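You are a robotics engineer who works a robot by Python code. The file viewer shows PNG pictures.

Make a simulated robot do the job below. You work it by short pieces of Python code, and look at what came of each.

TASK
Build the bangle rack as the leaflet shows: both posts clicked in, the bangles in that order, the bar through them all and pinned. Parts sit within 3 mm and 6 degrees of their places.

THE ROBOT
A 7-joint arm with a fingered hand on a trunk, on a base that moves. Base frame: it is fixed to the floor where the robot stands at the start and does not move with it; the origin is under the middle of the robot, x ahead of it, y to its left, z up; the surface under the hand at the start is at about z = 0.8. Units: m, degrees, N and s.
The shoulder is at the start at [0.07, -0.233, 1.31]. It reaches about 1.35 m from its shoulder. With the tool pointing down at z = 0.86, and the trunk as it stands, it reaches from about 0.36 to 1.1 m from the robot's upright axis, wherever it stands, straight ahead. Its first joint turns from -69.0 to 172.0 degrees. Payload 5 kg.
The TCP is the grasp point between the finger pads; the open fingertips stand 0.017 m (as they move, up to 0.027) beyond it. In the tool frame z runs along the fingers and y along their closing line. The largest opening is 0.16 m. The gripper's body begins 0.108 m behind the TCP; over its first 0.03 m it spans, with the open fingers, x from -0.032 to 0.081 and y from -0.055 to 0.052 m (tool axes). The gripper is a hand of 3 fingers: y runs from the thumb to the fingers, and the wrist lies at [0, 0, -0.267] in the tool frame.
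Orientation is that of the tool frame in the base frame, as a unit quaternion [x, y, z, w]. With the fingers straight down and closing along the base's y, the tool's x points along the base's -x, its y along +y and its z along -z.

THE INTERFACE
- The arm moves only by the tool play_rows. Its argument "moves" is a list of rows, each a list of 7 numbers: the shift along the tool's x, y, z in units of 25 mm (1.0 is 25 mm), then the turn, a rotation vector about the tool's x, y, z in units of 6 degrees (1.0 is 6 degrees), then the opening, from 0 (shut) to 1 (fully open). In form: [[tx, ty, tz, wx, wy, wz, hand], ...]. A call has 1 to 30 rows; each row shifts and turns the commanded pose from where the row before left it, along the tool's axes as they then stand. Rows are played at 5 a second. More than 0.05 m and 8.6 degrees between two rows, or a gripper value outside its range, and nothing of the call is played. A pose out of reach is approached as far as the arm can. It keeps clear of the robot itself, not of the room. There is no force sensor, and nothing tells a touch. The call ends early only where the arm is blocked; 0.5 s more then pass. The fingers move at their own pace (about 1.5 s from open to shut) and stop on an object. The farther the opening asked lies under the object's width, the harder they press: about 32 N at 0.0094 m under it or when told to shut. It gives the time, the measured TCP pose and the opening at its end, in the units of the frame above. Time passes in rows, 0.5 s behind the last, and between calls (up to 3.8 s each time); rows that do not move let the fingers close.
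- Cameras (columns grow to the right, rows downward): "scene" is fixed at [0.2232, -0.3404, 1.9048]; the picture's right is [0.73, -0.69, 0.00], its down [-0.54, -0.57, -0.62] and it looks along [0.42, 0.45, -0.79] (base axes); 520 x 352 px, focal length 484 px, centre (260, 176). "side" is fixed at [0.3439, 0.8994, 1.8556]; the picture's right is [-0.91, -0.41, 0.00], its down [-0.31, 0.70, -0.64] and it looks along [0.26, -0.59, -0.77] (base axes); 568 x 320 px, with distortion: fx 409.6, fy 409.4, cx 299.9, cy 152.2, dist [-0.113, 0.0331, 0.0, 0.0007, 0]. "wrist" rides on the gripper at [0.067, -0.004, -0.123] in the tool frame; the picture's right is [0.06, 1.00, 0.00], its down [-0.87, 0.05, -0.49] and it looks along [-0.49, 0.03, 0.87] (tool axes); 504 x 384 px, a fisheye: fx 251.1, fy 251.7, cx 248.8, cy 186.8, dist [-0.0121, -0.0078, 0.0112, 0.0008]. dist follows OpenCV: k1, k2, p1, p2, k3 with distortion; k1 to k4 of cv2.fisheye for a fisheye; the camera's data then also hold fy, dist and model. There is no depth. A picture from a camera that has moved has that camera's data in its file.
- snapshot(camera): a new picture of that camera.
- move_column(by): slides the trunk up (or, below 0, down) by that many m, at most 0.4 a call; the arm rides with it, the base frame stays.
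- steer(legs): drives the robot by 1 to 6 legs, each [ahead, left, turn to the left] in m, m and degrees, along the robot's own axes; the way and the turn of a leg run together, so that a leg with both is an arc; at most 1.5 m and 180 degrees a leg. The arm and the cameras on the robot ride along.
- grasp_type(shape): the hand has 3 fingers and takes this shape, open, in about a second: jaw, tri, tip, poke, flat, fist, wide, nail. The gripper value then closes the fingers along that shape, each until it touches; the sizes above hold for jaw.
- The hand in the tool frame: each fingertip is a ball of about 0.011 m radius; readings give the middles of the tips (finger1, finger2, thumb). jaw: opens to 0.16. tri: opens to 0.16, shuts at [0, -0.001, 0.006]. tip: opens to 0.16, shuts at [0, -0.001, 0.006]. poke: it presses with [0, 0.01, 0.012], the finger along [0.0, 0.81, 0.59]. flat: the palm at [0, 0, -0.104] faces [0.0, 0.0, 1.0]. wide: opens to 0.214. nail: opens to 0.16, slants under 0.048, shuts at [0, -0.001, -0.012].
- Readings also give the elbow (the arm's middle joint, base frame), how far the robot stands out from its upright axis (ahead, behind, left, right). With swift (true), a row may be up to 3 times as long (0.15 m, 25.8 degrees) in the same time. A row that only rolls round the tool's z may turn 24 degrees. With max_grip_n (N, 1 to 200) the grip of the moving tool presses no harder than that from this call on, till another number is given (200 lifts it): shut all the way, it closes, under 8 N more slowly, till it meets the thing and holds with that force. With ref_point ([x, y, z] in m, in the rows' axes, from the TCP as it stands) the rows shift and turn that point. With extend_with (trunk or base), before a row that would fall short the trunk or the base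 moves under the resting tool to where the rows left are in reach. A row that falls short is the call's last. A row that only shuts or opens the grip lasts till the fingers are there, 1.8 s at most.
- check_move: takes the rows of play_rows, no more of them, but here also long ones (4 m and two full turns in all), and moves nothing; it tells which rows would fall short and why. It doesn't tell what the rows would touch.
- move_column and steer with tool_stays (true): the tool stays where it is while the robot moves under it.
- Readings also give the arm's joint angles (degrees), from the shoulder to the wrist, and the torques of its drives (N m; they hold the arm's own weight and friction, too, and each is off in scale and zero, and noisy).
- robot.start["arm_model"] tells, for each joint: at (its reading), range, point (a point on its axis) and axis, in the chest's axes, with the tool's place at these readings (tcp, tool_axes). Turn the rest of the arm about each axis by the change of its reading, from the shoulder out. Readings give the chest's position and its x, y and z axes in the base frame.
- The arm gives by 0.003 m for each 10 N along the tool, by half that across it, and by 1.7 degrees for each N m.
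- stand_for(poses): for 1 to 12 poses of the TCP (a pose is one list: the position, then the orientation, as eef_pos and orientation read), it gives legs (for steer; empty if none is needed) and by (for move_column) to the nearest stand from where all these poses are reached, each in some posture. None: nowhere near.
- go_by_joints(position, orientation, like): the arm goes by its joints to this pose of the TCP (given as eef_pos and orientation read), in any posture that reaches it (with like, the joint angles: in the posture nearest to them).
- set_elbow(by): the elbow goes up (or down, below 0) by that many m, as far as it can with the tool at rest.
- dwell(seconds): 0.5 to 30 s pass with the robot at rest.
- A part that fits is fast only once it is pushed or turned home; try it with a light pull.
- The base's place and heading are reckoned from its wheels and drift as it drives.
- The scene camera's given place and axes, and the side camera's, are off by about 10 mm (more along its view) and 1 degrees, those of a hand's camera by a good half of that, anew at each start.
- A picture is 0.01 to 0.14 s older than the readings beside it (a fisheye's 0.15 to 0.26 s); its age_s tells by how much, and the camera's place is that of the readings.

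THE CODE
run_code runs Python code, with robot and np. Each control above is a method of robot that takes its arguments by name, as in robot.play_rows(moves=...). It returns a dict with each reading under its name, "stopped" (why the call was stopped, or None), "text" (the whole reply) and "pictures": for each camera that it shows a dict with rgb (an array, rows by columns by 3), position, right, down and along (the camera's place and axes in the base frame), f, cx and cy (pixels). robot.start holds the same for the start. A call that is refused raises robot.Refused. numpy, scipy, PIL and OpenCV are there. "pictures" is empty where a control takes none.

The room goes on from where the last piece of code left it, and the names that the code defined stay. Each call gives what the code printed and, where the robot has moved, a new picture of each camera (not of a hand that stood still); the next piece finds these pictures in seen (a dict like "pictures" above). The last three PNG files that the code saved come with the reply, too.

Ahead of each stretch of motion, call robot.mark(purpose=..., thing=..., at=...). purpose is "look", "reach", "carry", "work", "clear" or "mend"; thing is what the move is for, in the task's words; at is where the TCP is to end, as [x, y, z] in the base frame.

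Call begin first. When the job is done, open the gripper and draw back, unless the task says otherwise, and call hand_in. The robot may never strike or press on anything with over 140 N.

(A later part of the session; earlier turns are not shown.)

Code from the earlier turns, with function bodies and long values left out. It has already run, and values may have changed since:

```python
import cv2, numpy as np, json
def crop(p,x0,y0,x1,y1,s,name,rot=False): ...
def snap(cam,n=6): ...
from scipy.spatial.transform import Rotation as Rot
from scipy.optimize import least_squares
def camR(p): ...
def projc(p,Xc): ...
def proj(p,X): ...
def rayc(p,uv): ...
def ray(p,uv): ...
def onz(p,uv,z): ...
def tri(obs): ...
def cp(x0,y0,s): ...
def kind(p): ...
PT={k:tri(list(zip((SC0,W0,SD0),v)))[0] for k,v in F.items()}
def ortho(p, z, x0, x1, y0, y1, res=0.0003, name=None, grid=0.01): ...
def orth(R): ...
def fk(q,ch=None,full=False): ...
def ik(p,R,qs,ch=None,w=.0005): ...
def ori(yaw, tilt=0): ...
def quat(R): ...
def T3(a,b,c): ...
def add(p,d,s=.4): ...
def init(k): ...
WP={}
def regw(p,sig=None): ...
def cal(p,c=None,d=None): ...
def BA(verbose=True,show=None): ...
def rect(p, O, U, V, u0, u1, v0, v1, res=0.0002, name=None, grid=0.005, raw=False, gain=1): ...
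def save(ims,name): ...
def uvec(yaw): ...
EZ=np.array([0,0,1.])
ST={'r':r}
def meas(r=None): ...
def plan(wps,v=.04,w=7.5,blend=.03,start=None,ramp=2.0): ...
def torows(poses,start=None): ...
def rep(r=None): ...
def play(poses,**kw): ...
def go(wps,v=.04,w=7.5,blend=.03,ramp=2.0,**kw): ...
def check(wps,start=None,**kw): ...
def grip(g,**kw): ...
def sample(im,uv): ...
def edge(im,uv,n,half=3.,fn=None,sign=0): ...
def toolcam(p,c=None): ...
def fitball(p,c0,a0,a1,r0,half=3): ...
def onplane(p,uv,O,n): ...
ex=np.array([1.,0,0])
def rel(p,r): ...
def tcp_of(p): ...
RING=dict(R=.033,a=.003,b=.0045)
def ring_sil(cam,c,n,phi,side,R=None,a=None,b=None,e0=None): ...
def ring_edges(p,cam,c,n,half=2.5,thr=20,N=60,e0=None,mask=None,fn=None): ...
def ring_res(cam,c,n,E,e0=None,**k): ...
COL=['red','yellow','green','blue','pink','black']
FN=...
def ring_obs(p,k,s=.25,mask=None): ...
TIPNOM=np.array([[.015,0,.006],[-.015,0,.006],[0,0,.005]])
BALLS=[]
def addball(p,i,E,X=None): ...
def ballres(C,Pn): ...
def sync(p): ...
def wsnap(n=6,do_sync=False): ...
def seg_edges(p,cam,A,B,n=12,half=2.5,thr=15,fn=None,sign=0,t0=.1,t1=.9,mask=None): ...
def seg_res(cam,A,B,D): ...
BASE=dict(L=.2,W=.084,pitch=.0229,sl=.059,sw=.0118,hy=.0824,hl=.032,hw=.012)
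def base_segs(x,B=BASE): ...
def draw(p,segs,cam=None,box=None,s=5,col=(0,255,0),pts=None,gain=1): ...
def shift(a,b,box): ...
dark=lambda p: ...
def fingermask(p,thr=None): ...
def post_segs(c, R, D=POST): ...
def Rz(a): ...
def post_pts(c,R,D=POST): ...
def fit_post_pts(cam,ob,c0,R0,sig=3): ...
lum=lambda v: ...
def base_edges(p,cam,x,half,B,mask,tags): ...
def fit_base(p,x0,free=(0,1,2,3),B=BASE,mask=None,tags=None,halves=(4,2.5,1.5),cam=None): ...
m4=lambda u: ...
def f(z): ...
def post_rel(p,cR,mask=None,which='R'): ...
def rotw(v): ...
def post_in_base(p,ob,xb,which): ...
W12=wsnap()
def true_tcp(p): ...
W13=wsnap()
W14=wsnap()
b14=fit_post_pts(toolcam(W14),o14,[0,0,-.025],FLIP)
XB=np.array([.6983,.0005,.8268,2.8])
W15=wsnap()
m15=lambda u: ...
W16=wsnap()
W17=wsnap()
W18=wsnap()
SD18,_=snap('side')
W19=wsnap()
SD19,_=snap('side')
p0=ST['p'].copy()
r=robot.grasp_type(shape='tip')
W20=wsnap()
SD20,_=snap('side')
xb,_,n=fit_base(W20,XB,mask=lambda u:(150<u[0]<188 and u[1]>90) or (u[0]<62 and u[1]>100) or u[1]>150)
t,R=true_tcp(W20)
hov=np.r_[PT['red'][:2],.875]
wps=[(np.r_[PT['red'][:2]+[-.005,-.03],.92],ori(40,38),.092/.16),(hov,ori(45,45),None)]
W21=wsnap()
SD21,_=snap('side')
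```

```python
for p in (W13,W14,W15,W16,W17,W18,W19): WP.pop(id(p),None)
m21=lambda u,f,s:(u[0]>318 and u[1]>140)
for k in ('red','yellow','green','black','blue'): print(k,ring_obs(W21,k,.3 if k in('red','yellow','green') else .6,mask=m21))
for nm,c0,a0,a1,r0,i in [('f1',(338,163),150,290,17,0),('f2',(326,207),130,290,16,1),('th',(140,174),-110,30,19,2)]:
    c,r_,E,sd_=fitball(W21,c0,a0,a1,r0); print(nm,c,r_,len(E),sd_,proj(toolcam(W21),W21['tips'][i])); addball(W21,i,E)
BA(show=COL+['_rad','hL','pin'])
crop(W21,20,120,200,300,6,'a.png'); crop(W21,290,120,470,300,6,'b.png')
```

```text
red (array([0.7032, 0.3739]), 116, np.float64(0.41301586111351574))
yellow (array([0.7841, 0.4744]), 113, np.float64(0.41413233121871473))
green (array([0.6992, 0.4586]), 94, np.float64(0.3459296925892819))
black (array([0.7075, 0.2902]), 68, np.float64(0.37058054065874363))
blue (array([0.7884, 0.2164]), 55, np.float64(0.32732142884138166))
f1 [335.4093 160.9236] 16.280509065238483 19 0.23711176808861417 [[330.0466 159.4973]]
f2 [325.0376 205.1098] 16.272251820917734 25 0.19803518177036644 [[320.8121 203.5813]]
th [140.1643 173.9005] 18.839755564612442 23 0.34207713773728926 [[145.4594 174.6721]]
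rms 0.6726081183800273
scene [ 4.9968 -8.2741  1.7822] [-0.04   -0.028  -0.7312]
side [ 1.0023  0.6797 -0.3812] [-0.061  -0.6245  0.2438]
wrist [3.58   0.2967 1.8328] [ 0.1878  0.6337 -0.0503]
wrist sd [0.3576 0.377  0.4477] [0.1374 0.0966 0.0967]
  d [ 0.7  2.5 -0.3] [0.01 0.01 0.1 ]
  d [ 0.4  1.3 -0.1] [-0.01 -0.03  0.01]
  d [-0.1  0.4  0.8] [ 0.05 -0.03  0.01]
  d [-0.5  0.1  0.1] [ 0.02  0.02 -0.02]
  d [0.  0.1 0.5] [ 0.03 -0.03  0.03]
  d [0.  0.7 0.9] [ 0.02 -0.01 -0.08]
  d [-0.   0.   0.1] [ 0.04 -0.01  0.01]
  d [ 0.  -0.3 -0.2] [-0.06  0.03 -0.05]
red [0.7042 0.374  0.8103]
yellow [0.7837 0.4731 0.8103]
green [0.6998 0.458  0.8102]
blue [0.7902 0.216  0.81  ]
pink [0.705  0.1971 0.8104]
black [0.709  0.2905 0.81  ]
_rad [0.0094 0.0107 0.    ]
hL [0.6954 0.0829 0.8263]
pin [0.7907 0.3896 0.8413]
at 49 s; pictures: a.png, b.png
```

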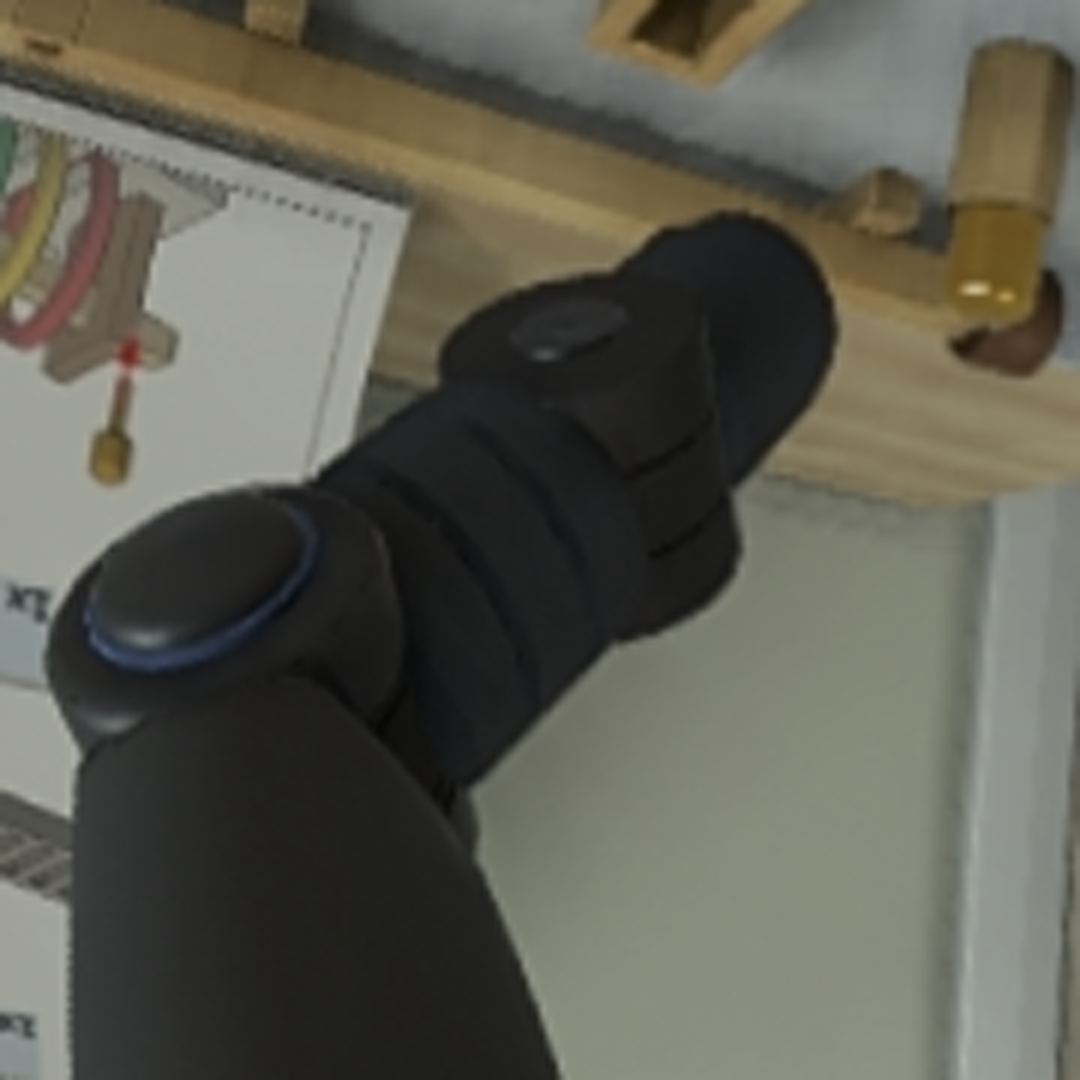

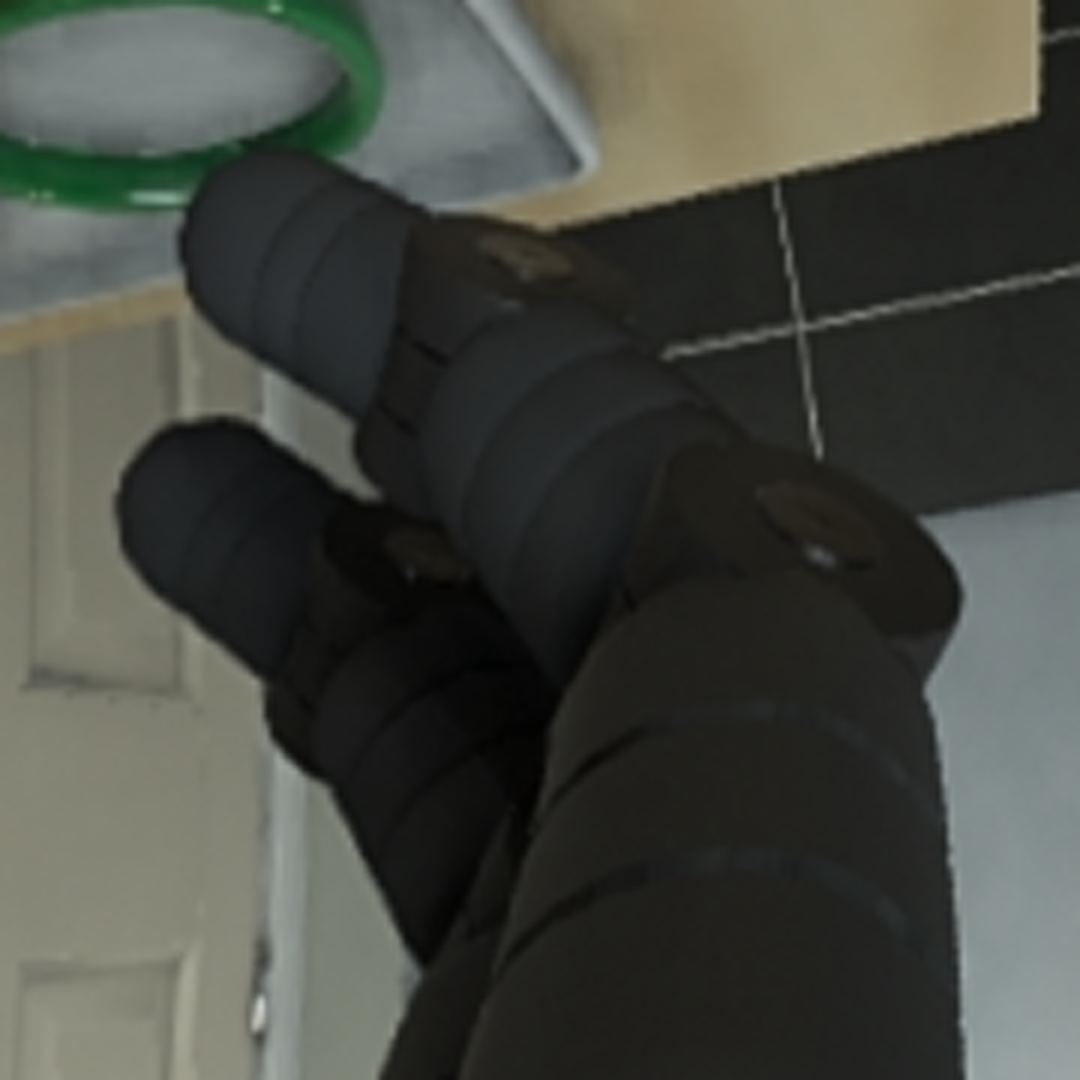

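```python
B21=BALLS[-3:]; del BALLS[-3:]
BA(show=COL+['_rad','hL','pin'])
def balldir(tc,d):
    # best centre direction and angular radius
    D=d@camR(tc).T; v=np.linalg.lstsq(D,np.ones(len(D)),rcond=None)[0]; n=np.linalg.norm(v); return v/n,np.arccos(1/n)
tc=toolcam(W21)
for p,i,d,X in B21:
    D=d@camR(tc).T; r_=PT['_rad'][int(i==2)]
    s=least_squares(lambda z:np.linalg.norm(np.cross(D,np.r_[X[0],z]-tc['position']),axis=1)-r_,X[1:],x_scale=.001); print(i,s.x,np.std(s.fun))
a21=cp(20,120,6); b21=cp(290,120,6)
print('f1',onplane(tc,b21(528,256),[.0265,0,0],ex),onplane(tc,b21(822,522),[.028,0,0],ex),'th',onplane(tc,a21(568,326),[.013,0,0],ex),onplane(tc,a21(200,575),[.015,0,0],ex))
print('disc widths th',onplane(tc,[a21(440,370),a21(710,300)],[.013,0,0],ex),'f',onplane(tc,[b21(412,232),b21(650,310)],[.0265,0,0],ex))
```

```text
rms 0.4812902560537781
scene [ 4.6908 -8.4138  0.2531] [-0.0509 -0.0287 -0.7637]
side [ 1.4581  0.6518 -1.4898] [-0.0362 -0.6088  0.2079]
wrist [3.8393 0.197  0.4035] [ 0.1617  0.6008 -0.0903]
wrist sd [0.4046 0.3831 0.4587] [0.1368 0.096  0.0984]
  d [ 0.7  2.1 -0.4] [0.   0.02 0.1 ]
  d [ 0.3  1.1 -0.4] [-0.02 -0.02  0.01]
  d [-0.2  0.1  0.4] [ 0.04 -0.02  0.01]
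  d [-0.5 -0.2 -0.3] [ 0.01  0.02 -0.02]
  d [ 0.  -0.3  0.4] [ 0.   -0.03  0.03]
  d [-0.1  0.5  0.5] [ 0.01 -0.   -0.08]
  d [-0.1 -0.1  0.1] [-0.    0.01  0.  ]
  d [ 0.1  0.  -0. ] [-0.02  0.   -0.02]
red [0.7034 0.3737 0.8108]
yellow [0.7828 0.4728 0.811 ]
green [0.699  0.4577 0.8108]
blue [0.7895 0.2157 0.8107]
pink [0.7043 0.1967 0.8111]
black [0.7082 0.2901 0.8106]
_rad [0.0097 0.0109 0.    ]
hL [0.6946 0.0825 0.8272]
pin [0.7899 0.3894 0.842 ]
0 [0.0551 0.0053] 0.00014089461959740788
1 [0.0542 0.0054] 0.00023527582732992678
2 [-0.0595  0.0056] 0.00023655195716623624
f1 [[ 0.0265  0.0679 -0.0189]] [[ 0.028   0.0686 -0.0612]] th [[ 0.013  -0.0627 -0.0212]] [[ 0.015  -0.0725 -0.0616]]
disc widths th [[ 0.013  -0.071  -0.0298]
 [ 0.013  -0.0516 -0.0154]] f [[ 0.0265  0.0576 -0.0163]
 [ 0.0265  0.0755 -0.0277]]
at 49 s; pictures: none, as the robot has not moved
```

```python
def hand_spheres(w,w2=None):
    out=[]
    def itp(w,tab): return np.array([np.interp(w,[.0,.028,.092,.16],[t[i] for t in tab]) for i in range(len(tab[0]))])/1000
    FT=[(11,6,30,-13,50,-48),(24.3,6,41,-15,56,-52),(54.7,6,68,-19,68.6,-61),(90.5,6,83.4,-23.6,68.5,-60.6)]
    TT=[(-12,5,-27,-18,-57,-50),(-26.4,5,-37.7,-20,-61.7,-53.5),(-59.5,5,-62.7,-21,-72.5,-62),(-91.5,5,-87,-20.5,-70,-57)]
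    for nm,x,tab,r,yb,ww in(('f1',.015,FT,.0105,.045,w),('f2',-.015,FT,.0105,.045,w if w2 is None else w2),('th',0,TT,.0117,-.043,w)):
        v=itp(ww,tab); J=[np.array([x,v[0],v[1]]),np.array([x,v[2],v[3]]),np.array([x,v[4],v[5]]),np.array([x,yb,-.115])]
        out.append((nm+'tip',J[0],r))
        for k in range(3):
            for t in np.linspace(0,1,6)[1:]: out.append((nm,J[k]+(J[k+1]-J[k])*t,r+.0005+.001*k))
        for k in(1,2):
            for s in(-1,1):
                for a in np.linspace(0,2*np.pi,12,endpoint=False): out.append((nm+'disc',J[k]+[s*(r+.001*k),(r+.001*k)*np.cos(a),(r+.001*k)*np.sin(a)],.0003))
    for x in np.linspace(-.035,.035,5):
        for y in np.linspace(-.057,.057,9):
            for z in(-.104,-.135,-.167): out.append(('palm',np.array([x,y,z]),0))
    for x in(.045,.06,.081):
        for y in(-.02,-.004,.012):
            for z in(-.108,-.125,-.145): out.append(('cam',np.array([x,y,z]),.002))
    out.append(('wrist',np.array([0,0,-.2]),.04)); out.append(('wrist',np.array([0,0,-.267]),.055))
    return [o[0] for o in out],np.array([o[1] for o in out]),np.array([o[2] for o in out])
def dbox(X,c,yaw,h):
    q=np.abs((X-c)@Rz(yaw))-h; return np.linalg.norm(np.maximum(q,0),axis=1)+np.minimum(q.max(1),0)
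def dring(X,c,n):
    d=X-c; z=d@n; r=np.linalg.norm(d-np.outer(z,n),axis=1); q=np.abs(np.c_[r-.0334,z])-[.0023,.005]; return np.linalg.norm(np.maximum(q,0),axis=1)+np.minimum(q.max(1),0)
XB=np.array([.6979,0.,.8265,3.23]); ZT=.806; ZC=.021
INTRAY={k:PT[k].copy() for k in COL}; INSLOT={}
def slot(i,xb=None): xb=XB if xb is None else xb; return xb[:3]+uvec(xb[3])[1]*(2.5-i)*BASE['pitch']
def obstacles(skip=(),tray=None,slots=None):
    ux,uy=uvec(XB[3]); O={}
    O['base']=lambda X:dbox(X,XB[:3]-[0,0,.0125],XB[3],np.array([.042,.1,.0125]))
    for s,n in((1,'postL'),(-1,'postR')): O[n]=lambda X,s=s:dbox(X,XB[:3]+uy*s*.082+[0,0,.027],XB[3],np.array([.023,.005,.0275]))
    for k in (INTRAY if tray is None else tray): O[k]=lambda X,k=k:dring(X,INTRAY[k],EZ)
    for i in (INSLOT if slots is None else slots): O['slot%d'%i]=lambda X,i=i:dring(X,slot(i)+EZ*ZC,uy)
    for y in(.2845,.3367): O['stand%.2f'%y]=lambda X,y=y:dbox(X,np.array([.7965-(y-.2845)*.055,y,.812]),3.2,np.array([.021,.0105,.0065]))
    O['pin']=lambda X:dbox(X,np.array([.79,.3894,.827]),3.2,np.array([.007,.007,.022]))
    O['bar']=lambda X:dbox(X,np.array([.8607,.335,.819]),3.2,np.array([.012,.11,.014]))
    tc_=np.array([.776,.336,.809]); O['rim']=lambda X:np.maximum(dbox(X,tc_,3.2,np.array([.127,.193,.0045])),-dbox(X,tc_,3.2,np.array([.1225,.1885,.2])))
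    O['floor']=lambda X:X[:,2]-ZT
    O['white']=lambda X:dbox(X,np.array([.915,-.39,.825]),-3.5,np.array([.182,.238,.025]))
    O['leaflet']=lambda X:-((X-[.955,.1,.803])@np.array([.865,.025,-.5]))+np.where(X[:,1]>.34,1,0)
    return {k:v for k,v in O.items() if k not in skip}
def clear(p,R,w,O,w2=None,n=3,notip=('floor',)):
    nm,C,r=hand_spheres(w,w2); X=p+C@R.T; res=[]
    for k,f in O.items():
        d=f(X)-r
        if k in notip: d=np.where([('tip' in a) for a in nm],1,d)
        i=np.argmin(d); res.append((round(d[i]*1000,1),k,nm[i]))
    return sorted(res)[:n]
TH=np.array([0,-.0478,.0053]); F1=np.array([.015,.0440,.0057])
def grasp_frame(theta):
    a=(F1-TH)/np.linalg.norm(F1-TH); b=EZ-a*a[2]; b/=np.linalg.norm(b); c=np.cross(a,b); th=np.radians(theta)
    d=np.cos(th)*b+np.sin(th)*c+a*.0012/.093; d/=np.linalg.norm(d); a=a-d*(a@d); a/=np.linalg.norm(a)
    M=(F1+TH)/2+a*.0006
    return M,np.c_[np.cross(a,-d),a,-d]   # columns: forward, closing, ring normal (tool axes)
def pick_pose(c,psi,theta,h=.0050):
    M,G=grasp_frame(theta); R=Rz(psi)@G.T; return c+EZ*h-R@M,R
def place_pose(cen,theta,roll,cn=None,yaw=None):
    # ring normal (towards the hand) along -uy; roll>0 lifts the finger side
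    M,G=grasp_frame(theta); ux,uy=uvec(XB[3] if yaw is None else yaw)
    Wm=Rot.from_rotvec(-uy*np.radians(roll)).as_matrix()@np.c_[-EZ,ux,-uy]; R=Wm@G.T; c=M-G[:,2]*.005
    return cen-R@c,R
print(np.linalg.det(np.c_[-EZ,uvec(0)[0],-uvec(0)[1]]))
left=list(COL)
for k in COL:
    left.remove(k); O=obstacles(tray=left); print(k)
    for psi in range(-10,100,10):
        p,R=pick_pose(PT[k],psi,45); print('   ',psi,clear(p,R,.082,O,n=2))
for i in range(6):
    for roll in(0,8,15):
        p,R=place_pose(slot(i)+EZ*ZC,45,roll); print(i,roll,clear(p,R,.072,obstacles(slots=range(i)),w2=.066),clear(p,R,.082,obstacles(slots=range(i)),n=1))
```

```text
1.0
red
    -10 [(np.float64(-11.3), 'black', 'thtip'), (np.float64(-10.1), 'green', 'f1tip')]
    0 [(np.float64(-11.1), 'black', 'thtip'), (np.float64(-10.6), 'green', 'f1tip')]
    10 [(np.float64(-11.3), 'black', 'thtip'), (np.float64(-10.6), 'green', 'f1tip')]
    20 [(np.float64(-11.3), 'black', 'thtip'), (np.float64(-9.0), 'green', 'f1tip')]
    30 [(np.float64(-7.2), 'black', 'th'), (np.float64(-2.2), 'green', 'f1tip')]
    40 [(np.float64(-1.6), 'black', 'th'), (np.float64(1.3), 'floor', 'th')]
    50 [(np.float64(-1.4), 'rim', 'f1'), (np.float64(1.3), 'floor', 'th')]
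    60 [(np.float64(-5.1), 'rim', 'f1'), (np.float64(1.3), 'floor', 'th')]
    70 [(np.float64(-5.7), 'rim', 'f1tip'), (np.float64(1.3), 'floor', 'th')]
    80 [(np.float64(-8.4), 'rim', 'f1tip'), (np.float64(1.3), 'floor', 'th')]
    90 [(np.float64(-8.4), 'rim', 'f1tip'), (np.float64(1.3), 'floor', 'th')]
yellow
    -10 [(np.float64(-8.2), 'rim', 'f1tip'), (np.float64(1.5), 'floor', 'th')]
    0 [(np.float64(-8.2), 'rim', 'f1tip'), (np.float64(1.5), 'floor', 'th')]
    10 [(np.float64(-8.2), 'rim', 'f1tip'), (np.float64(1.5), 'floor', 'th')]
    20 [(np.float64(-8.0), 'rim', 'f1tip'), (np.float64(-2.4), 'pin', 'th')]
    30 [(np.float64(-11.0), 'pin', 'th'), (np.float64(-5.0), 'rim', 'f1')]
    40 [(np.float64(-10.7), 'pin', 'th'), (np.float64(-1.2), 'rim', 'f1')]
    50 [(np.float64(-1.4), 'pin', 'th'), (np.float64(1.5), 'floor', 'th')]
    60 [(np.float64(1.5), 'floor', 'th'), (np.float64(2.2), 'bar', 'thtip')]
    70 [(np.float64(-1.9), 'green', 'f1'), (np.float64(-1.4), 'bar', 'th')]
    80 [(np.float64(-6.9), 'green', 'f1'), (np.float64(-5.9), 'bar', 'th')]
    90 [(np.float64(-10.4), 'green', 'f1tip'), (np.float64(-6.2), 'bar', 'th')]
green
    -10 [(np.float64(-1.9), 'rim', 'f1'), (np.float64(1.3), 'floor', 'th')]
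    0 [(np.float64(-2.9), 'rim', 'f1'), (np.float64(1.3), 'floor', 'th')]
    10 [(np.float64(-2.2), 'rim', 'f1'), (np.float64(1.3), 'floor', 'th')]
    20 [(np.float64(-1.5), 'rim', 'f1'), (np.float64(1.3), 'floor', 'th')]
    30 [(np.float64(1.3), 'floor', 'th'), (np.float64(2.3), 'rim', 'f1')]
    40 [(np.float64(1.3), 'floor', 'th'), (np.float64(2.3), 'rim', 'f1')]
    50 [(np.float64(-1.5), 'rim', 'f1'), (np.float64(1.3), 'floor', 'th')]
    60 [(np.float64(-5.2), 'rim', 'f1'), (np.float64(1.3), 'floor', 'th')]
    70 [(np.float64(-5.3), 'rim', 'f1tip'), (np.float64(1.3), 'floor', 'th')]
    80 [(np.float64(-8.3), 'rim', 'f1tip'), (np.float64(1.3), 'floor', 'th')]
    90 [(np.float64(-8.4), 'rim', 'f1tip'), (np.float64(1.3), 'floor', 'th')]
blue
    -10 [(np.float64(-6.7), 'stand0.28', 'f1'), (np.float64(1.2), 'floor', 'th')]
    0 [(np.float64(-7.7), 'stand0.28', 'f1'), (np.float64(0.7), 'rim', 'th')]
    10 [(np.float64(-7.0), 'stand0.28', 'f1'), (np.float64(-0.5), 'rim', 'th')]
    20 [(np.float64(-1.6), 'stand0.28', 'f1tip'), (np.float64(0.1), 'rim', 'th')]
    30 [(np.float64(0.9), 'rim', 'th'), (np.float64(1.2), 'floor', 'th')]
    40 [(np.float64(1.2), 'floor', 'th'), (np.float64(3.2), 'rim', 'th')]
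    50 [(np.float64(0.3), 'postL', 'cam'), (np.float64(1.2), 'floor', 'th')]
    60 [(np.float64(-5.9), 'postL', 'cam'), (np.float64(1.2), 'floor', 'th')]
    70 [(np.float64(-1.5), 'postL', 'cam'), (np.float64(0.3), 'pink', 'f1')]
    80 [(np.float64(-5.1), 'pink', 'f1'), (np.float64(1.2), 'floor', 'th')]
    90 [(np.float64(-7.8), 'pink', 'f1'), (np.float64(1.2), 'floor', 'th')]
pink
    -10 [(np.float64(-9.0), 'rim', 'thtip'), (np.float64(-5.5), 'black', 'f1')]
    0 [(np.float64(-9.0), 'rim', 'thtip'), (np.float64(-5.5), 'black', 'f1')]
    10 [(np.float64(-9.0), 'rim', 'thtip'), (np.float64(-2.6), 'black', 'f1')]
    20 [(np.float64(-9.0), 'rim', 'thtip'), (np.float64(1.6), 'floor', 'th')]
    30 [(np.float64(-6.5), 'rim', 'thtip'), (np.float64(1.6), 'floor', 'th')]
    40 [(np.float64(-5.2), 'rim', 'th'), (np.float64(1.6), 'floor', 'th')]
    50 [(np.float64(-4.9), 'rim', 'f1'), (np.float64(-0.3), 'postL', 'palm')]
    60 [(np.float64(-8.1), 'rim', 'f1tip'), (np.float64(-4.5), 'postL', 'palm')]
    70 [(np.float64(-8.1), 'rim', 'f1tip'), (np.float64(-4.7), 'postL', 'cam')]
    80 [(np.float64(-7.0), 'rim', 'f1tip'), (np.float64(-5.7), 'postL', 'cam')]
    90 [(np.float64(-7.0), 'postL', 'cam'), (np.float64(-5.8), 'rim', 'f1tip')]
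black
    -10 [(np.float64(1.1), 'floor', 'th'), (np.float64(7.9), 'rim', 'th')]
    0 [(np.float64(1.1), 'floor', 'th'), (np.float64(12.2), 'rim', 'th')]
    10 [(np.float64(1.1), 'floor', 'th'), (np.float64(14.5), 'rim', 'f1')]
    20 [(np.float64(1.1), 'floor', 'th'), (np.float64(9.6), 'rim', 'f1')]
    30 [(np.float64(1.1), 'floor', 'th'), (np.float64(5.8), 'rim', 'f1disc')]
    40 [(np.float64(1.1), 'floor', 'th'), (np.float64(2.1), 'rim', 'f1')]
    50 [(np.float64(-1.6), 'rim', 'f1'), (np.float64(1.1), 'floor', 'th')]
    60 [(np.float64(-5.3), 'rim', 'f1'), (np.float64(1.1), 'floor', 'th')]
    70 [(np.float64(-5.5), 'rim', 'f1tip'), (np.float64(1.1), 'floor', 'th')]
    80 [(np.float64(-8.5), 'rim', 'f1tip'), (np.float64(1.1), 'floor', 'th')]
    90 [(np.float64(-8.6), 'rim', 'f1tip'), (np.float64(0.6), 'stand0.28', 'th')]
0 0 [(np.float64(-10.5), 'base', 'f2tip'), (np.float64(12.5), 'floor', 'f2'), (np.float64(22.0), 'postR', 'palm')] [(np.float64(-5.3), 'base', 'f2tip')]
0 8 [(np.float64(-4.7), 'base', 'f2tip'), (np.float64(18.6), 'floor', 'f2'), (np.float64(23.1), 'postL', 'f1tip')] [(np.float64(-0.7), 'base', 'f2tip')]
0 15 [(np.float64(-1.6), 'base', 'thtip'), (np.float64(20.5), 'floor', 'th'), (np.float64(22.4), 'postL', 'f1tip')] [(np.float64(1.1), 'base', 'thtip')]
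1 0 [(np.float64(-10.5), 'base', 'f2tip'), (np.float64(10.9), 'postR', 'palm'), (np.float64(12.5), 'floor', 'f2')] [(np.float64(-5.3), 'base', 'f2tip')]
1 8 [(np.float64(-4.7), 'base', 'f2tip'), (np.float64(12.8), 'postR', 'palm'), (np.float64(14.5), 'slot0', 'f1tip')] [(np.float64(-0.7), 'base', 'f2tip')]
1 15 [(np.float64(-1.6), 'base', 'thtip'), (np.float64(11.2), 'postR', 'palm'), (np.float64(14.5), 'slot0', 'f1tip')] [(np.float64(1.1), 'base', 'thtip')]
2 0 [(np.float64(-10.5), 'base', 'f2tip'), (np.float64(12.5), 'floor', 'f2'), (np.float64(14.5), 'slot1', 'f1tip')] [(np.float64(-5.3), 'base', 'f2tip')]
2 8 [(np.float64(-4.7), 'base', 'f2tip'), (np.float64(14.5), 'slot1', 'f1tip'), (np.float64(14.7), 'postR', 'f2')] [(np.float64(-0.7), 'base', 'f2tip')]
2 15 [(np.float64(-1.6), 'base', 'thtip'), (np.float64(12.9), 'postR', 'f2'), (np.float64(14.5), 'slot1', 'f1tip')] [(np.float64(1.1), 'base', 'thtip')]
3 0 [(np.float64(-10.5), 'base', 'f2tip'), (np.float64(12.5), 'floor', 'f2'), (np.float64(14.5), 'slot2', 'f1tip')] [(np.float64(-5.3), 'base', 'f2tip')]
3 8 [(np.float64(-4.7), 'base', 'f2tip'), (np.float64(14.5), 'slot2', 'f1tip'), (np.float64(17.1), 'postR', 'f2')] [(np.float64(-0.7), 'base', 'f2tip')]
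3 15 [(np.float64(-1.6), 'base', 'thtip'), (np.float64(14.0), 'postR', 'f2'), (np.float64(14.5), 'slot2', 'f1tip')] [(np.float64(1.1), 'base', 'thtip')]
4 0 [(np.float64(-10.5), 'base', 'f2tip'), (np.float64(12.5), 'floor', 'f2'), (np.float64(13.1), 'postR', 'f2')] [(np.float64(-5.3), 'base', 'f2tip')]
4 8 [(np.float64(-4.7), 'base', 'f2tip'), (np.float64(14.5), 'slot3', 'f1tip'), (np.float64(14.8), 'postR', 'f2')] [(np.float64(-0.7), 'base', 'f2tip')]
4 15 [(np.float64(-1.6), 'base', 'thtip'), (np.float64(14.5), 'slot3', 'f1tip'), (np.float64(15.8), 'postR', 'f2')] [(np.float64(1.1), 'base', 'thtip')]
5 0 [(np.float64(-10.5), 'base', 'f2tip'), (np.float64(6.2), 'postR', 'f2tip'), (np.float64(11.5), 'white', 'f2disc')] [(np.float64(-5.3), 'base', 'f2tip')]
5 8 [(np.float64(-4.7), 'base', 'f2tip'), (np.float64(8.7), 'postR', 'f2tip'), (np.float64(14.5), 'slot4', 'f1tip')] [(np.float64(-0.7), 'base', 'f2tip')]
5 15 [(np.float64(-1.6), 'base', 'thtip'), (np.float64(10.3), 'postR', 'f2tip'), (np.float64(14.5), 'slot4', 'f1tip')] [(np.float64(1.1), 'base', 'thtip')]
at 49 s; pictures: none, as the robot has not moved
```

```python
ST['p'],ST['R']=true_tcp(W21)
pp,pR=pick_pose(PT['red'],45,44); print(clear(pp,pR,.081,obstacles(tray=COL[1:])))
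robot.mark(purpose='reach',thing='red bangle',at=pp.tolist())
go([(pp+EZ*.025,pR,.082/.16,.025),(pp+EZ*.004,None,None,.01)],blend=.01)
W22=wsnap()
def ring_fit(p,k,c,n,cam=None,free_n=True,mask=None,halves=(6,3,2),e0=None,thr=12,nsig=None):
    cam=cam or cal(p); c=np.array(c,float); n=np.array(n,float); n0=n.copy()
    e0=np.array([1.,0,0]) if e0 is None else e0; e1=e0-n*(e0@n); e1/=np.linalg.norm(e1); e2=np.cross(n,e1); x=np.r_[c,0,0]
    def nn(x): v=n0+x[3]*e1+x[4]*e2; return v/np.linalg.norm(v)
    for h in halves:
        E=ring_edges(p,cam,x[:3],nn(x),half=h,thr=thr,N=90,e0=e0,mask=mask,fn=FN[k])
        s=least_squares(lambda x:np.r_[ring_res(cam,x[:3],nn(x),E,e0=e0),x[3:]/((nsig or 1) if free_n else 1e-4)],x,loss='cauchy',f_scale=.5,x_scale=[.001]*3+[.02]*2); x=s.x
    ring_fit.E=E; ring_fit.res=s.fun[:-2]
    return x[:3],nn(x),round(float(np.median(np.abs(s.fun))),2),len(E)
def draw_ring(p,cam,c,n,box,s=4,e0=None,gain=1.3):
    phi=np.linspace(0,2*np.pi,120); im=draw(p,[],cam,box,s,pts=ring_fit.E[np.abs(ring_fit.res)<1][:,2:],gain=gain)
    for side in(1,-1):
        uv=(ring_sil(cam,c,n,phi,side,e0=e0)[0]-box[:2]+.5)*s-.5
        for u in uv: cv2.circle(im,(int(round(u[0])),int(round(u[1]))),1,(0,255,0),-1)
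    return im
c,n,e,m=ring_fit(W22,'red',PT['red'],EZ,free_n=False); print(c,n,e,m)
t,R=W22['tcp']; M,G=grasp_frame(44); print('ring from pinch middle (fwd,closing,up)',(R.T@(c-t)-M)@G*1000,'normal',G.T@R.T@n)
save([draw_ring(W22,cal(W22),c,n,(110,90,400,260))],'a.png')
```

```text
[(np.float64(-0.8), 'rim', 'f1'), (np.float64(0.9), 'black', 'thdisc'), (np.float64(1.5), 'floor', 'th')]
t 50.5 tcp [0.7043 0.3742 0.8276] err mm [-0.2 -0.8 -1.5] deg [ 0.61 -0.18  0.13] w 0.0813 stop None
   q [87.4, 25.3, -116.9, 117.6, -24.4, -41.3, 32.8] tq [50.57, 1.0, 11.12, 8.35, 2.16, -1.04, -0.04] tips [[0.0153, 0.0502, 0.0055], [-0.0145, 0.0526, 0.0061], [-0.0001, -0.053, 0.0049]] chest z 1.3073
  cam-tcp [0.7043 0.3744 0.8289] err [-0.1 -0.7 -0.3] [ 0.55 -0.13  0.25]
[0.7041 0.3742 0.8079] [-0. -0.  1.] 0.54 153
ring from pinch middle (fwd,closing,up) [  1.2186   0.1232 -11.6988] normal [0.0084 0.0051 1.    ]
at 51 s; pictures: scene, wrist, side, a.png
```

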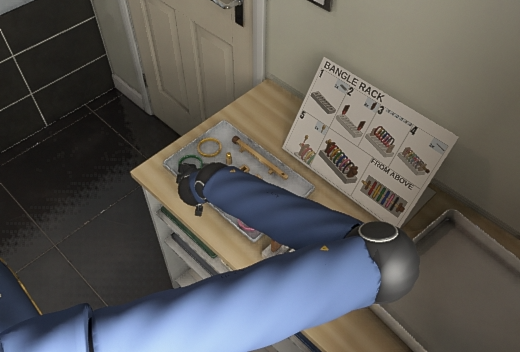

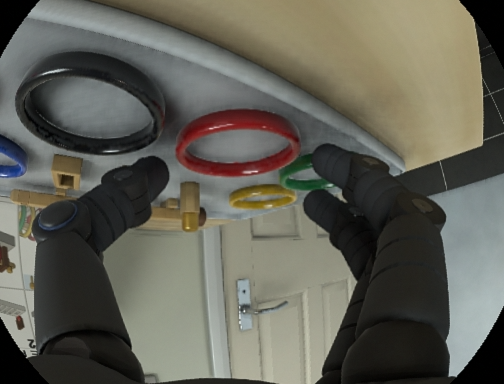

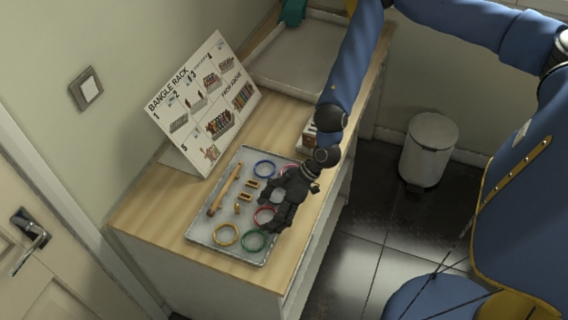

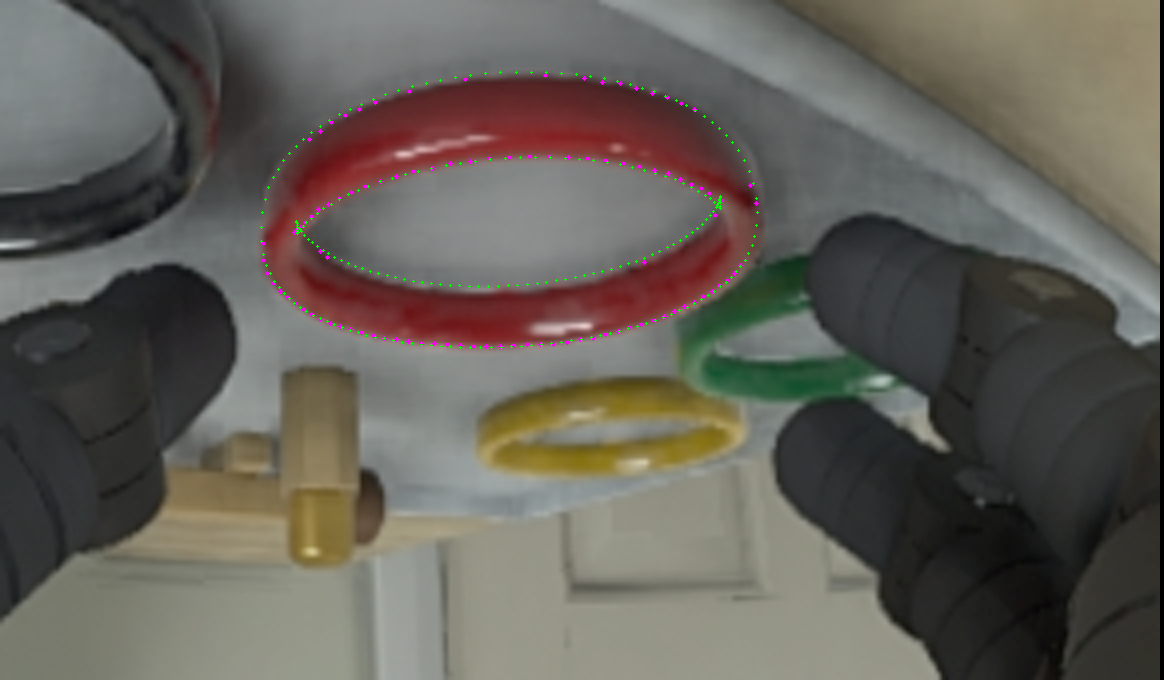

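```python
cam=cal(W22); x=np.r_[c,.0024,.005]
for h in(3,2,2):
    RING.update(a=x[3],b=x[4]); E=ring_edges(W22,cam,x[:3],EZ,half=h,thr=10,N=120,fn=lambda v:v[...,0]*.8-v[...,1])
    s=least_squares(lambda x:ring_res(cam,x[:3],EZ,E,a=x[3],b=x[4]),x,loss='cauchy',f_scale=.5,x_scale=.001); x=s.x
print(x*1000,np.median(np.abs(s.fun)),len(E)); c=x[:3]
print('ring from pinch middle',(R.T@(c-t)-M)@G*1000)
ring_fit.E=E; ring_fit.res=s.fun
save([draw_ring(W22,cam,c,EZ,(165,100,315,190),s=8)],'a.png')
xr=x.copy()
for k in('yellow','black'):
    print(k,ring_fit(W22,k,PT[k]-[0,0,.002],EZ,free_n=False,halves=(4,3,2)),PT[k])
for nm,c0,a0,a1,r0,i in [('f1',(329,160),150,290,17,0),('f2',(320,204),130,290,16,1),('th',(149,175),-110,30,19,2)]:
    c_,r_,E_,sd_=fitball(W22,c0,a0,a1,r0); D=rayc(W22,E_)@camR(toolcam(W22)).T; X=TIPNOM[i]
    s=least_squares(lambda z:np.linalg.norm(np.cross(D,np.r_[X[0],z]-toolcam(W22)['position']),axis=1)-PT['_rad'][int(i==2)],W22['tips'][i][1:],x_scale=.001); Xt=np.r_[X[0],s.x]; print(nm,Xt,'height over ring middle',(t+R@Xt-c)[2])
```

```text
[703.1217 373.8691 808.6464   2.7425   5.1501] 0.22229157702889263 224
ring from pinch middle [  0.3322   0.5745 -10.8982]
yellow (array([0.7861, 0.4762, 0.8073]), array([-0., -0.,  1.]), 0.29, 137) [0.7828 0.4728 0.811 ]
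black (array([0.7067, 0.2896, 0.8092]), array([ 0., -0.,  1.]), 0.42, 150) [0.7082 0.2901 0.8106]
f1 [0.015  0.0502 0.0065] height over ring middle 0.010595416164158267
f2 [-0.015   0.0502  0.0055] height over ring middle 0.03211132040104725
th [ 0.     -0.053   0.0055] height over ring middle 0.010544143387723137
at 51 s; pictures: a.png
```

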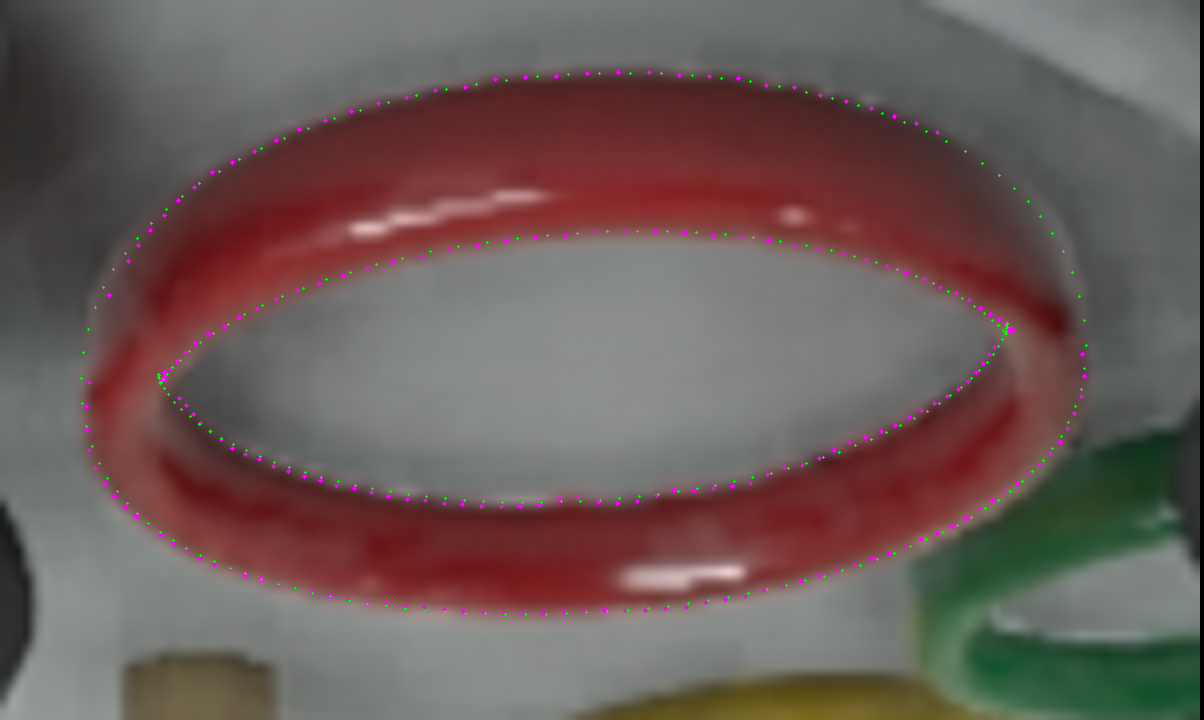

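```python
RING.update(a=.0027,b=.0052)
fw,cl=uvec(45)
pg=ST['p']-EZ*.0068+cl*.0005
robot.mark(purpose='reach',thing='red bangle',at=pg.tolist())
go([(pg,None,None)],v=.004)
grip(.060/.16,max_grip_n=7)
W23=wsnap()
save([draw(W22,[],box=(110,90,400,230),s=4,gain=1.3)],'a.png'); save([draw(W23,[],box=(110,90,400,230),s=4,gain=1.3)],'b.png')
```

```text
t 51.4 tcp [0.7041 0.3741 0.827 ] err mm [-0.  -1.3  4.7] deg [ 0.11 -0.63  0.14] w 0.0813 stop None
   q [87.1, 25.2, -117.0, 117.4, -24.1, -41.9, 32.1] tq [42.12, 0.51, 4.97, 6.99, 0.08, 0.24, 0.22] tips [[0.0153, 0.0502, 0.0055], [-0.0145, 0.0526, 0.0061], [-0.0001, -0.053, 0.0049]] chest z 1.3096
t 52.4 tcp [0.7044 0.3733 0.8269] err mm [ 0.3 -2.1  4.6] deg [ 0.13 -0.57  0.  ] w 0.0729 stop None
   q [87.2, 25.1, -116.9, 117.4, -24.6, -41.9, 32.6] tq [41.26, -0.62, 4.18, 7.88, 0.33, 0.77, -0.08] tips [[0.0153, 0.0502, 0.0055], [-0.0155, 0.0439, 0.0063], [0.0004, -0.0491, 0.0052]] chest z 1.3094
  cam-tcp [0.706  0.3744 0.8276] err [ 1.9 -1.   5.2] [ 0.11 -0.54  0.15]
at 52 s; pictures: scene, wrist, side, a.png, b.png
```

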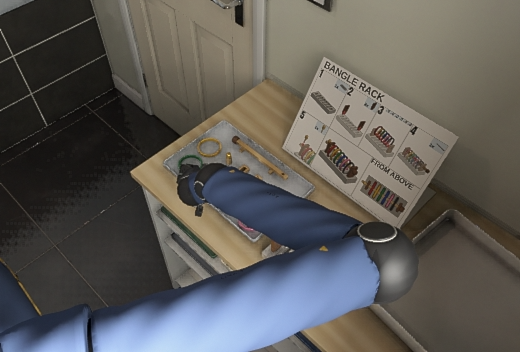

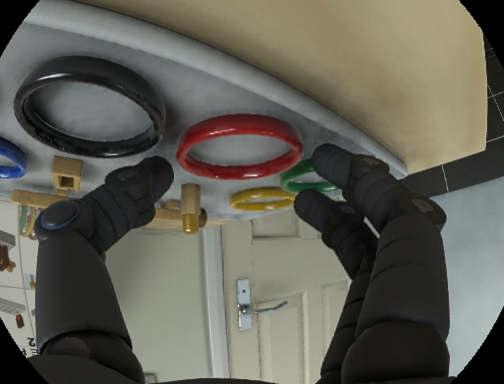

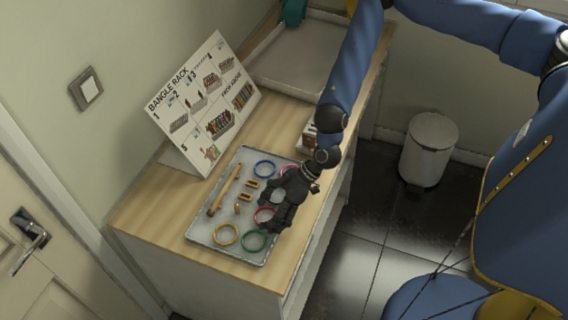

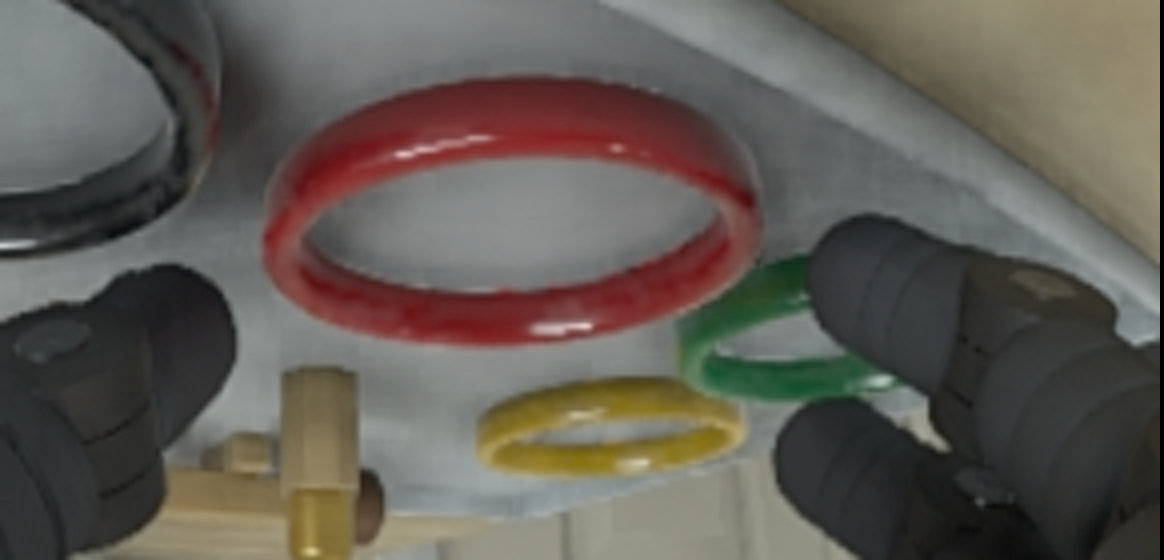

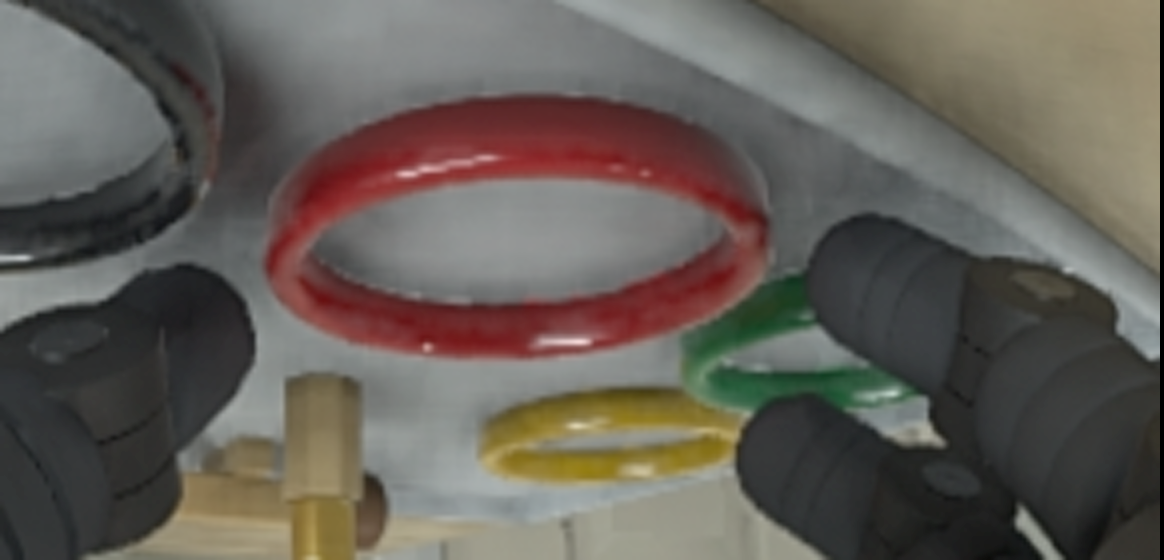

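```python
cam=cal(W23); c,n,e,m=ring_fit(W23,'red',xr[:3],EZ,free_n=False); t,R=W23['tcp']; print(c,e,m,(R.T@(c-t)-M)@G*1000)
print('black',ring_fit(W22,'black',PT['black']-[0,0,.002],EZ,free_n=False,halves=(4,3,2)),ring_fit(W23,'black',PT['black']-[0,0,.002],EZ,free_n=False,halves=(4,3,2)))
crop(W23,290,100,440,220,8,'a.png'); 
save([ortho(W12,.8125,.63,.70,.33,.47,.0002,grid=.01)],'b.png')
SD23,_=snap('side'); save([draw(SD23,[],box=(235,165,315,250),s=12,gain=1.6)],'c.png')
print([ (k,np.round(t+R@v,4)) for k,v in (('f1',np.array([.015,.0502,.006])),('f1disc',np.array([.0265,.064,-.0185])),('th',np.array([0,-.049,.005])))])
```

```text
[0.7048 0.3742 0.8098] 0.3 158 [ 0.5585  0.9912 -8.4447]
black (array([0.7068, 0.2895, 0.8092]), array([ 0., -0.,  1.]), 0.44, 151) (array([0.7081, 0.2895, 0.8107]), array([ 0., -0.,  1.]), 0.33, 155)
[('f1', array([0.6688, 0.4104, 0.8178])), ('f1disc', array([0.641 , 0.4046, 0.8287])), ('th', array([0.739 , 0.3387, 0.8192]))]
at 52 s; pictures: a.png, b.png, c.png
```

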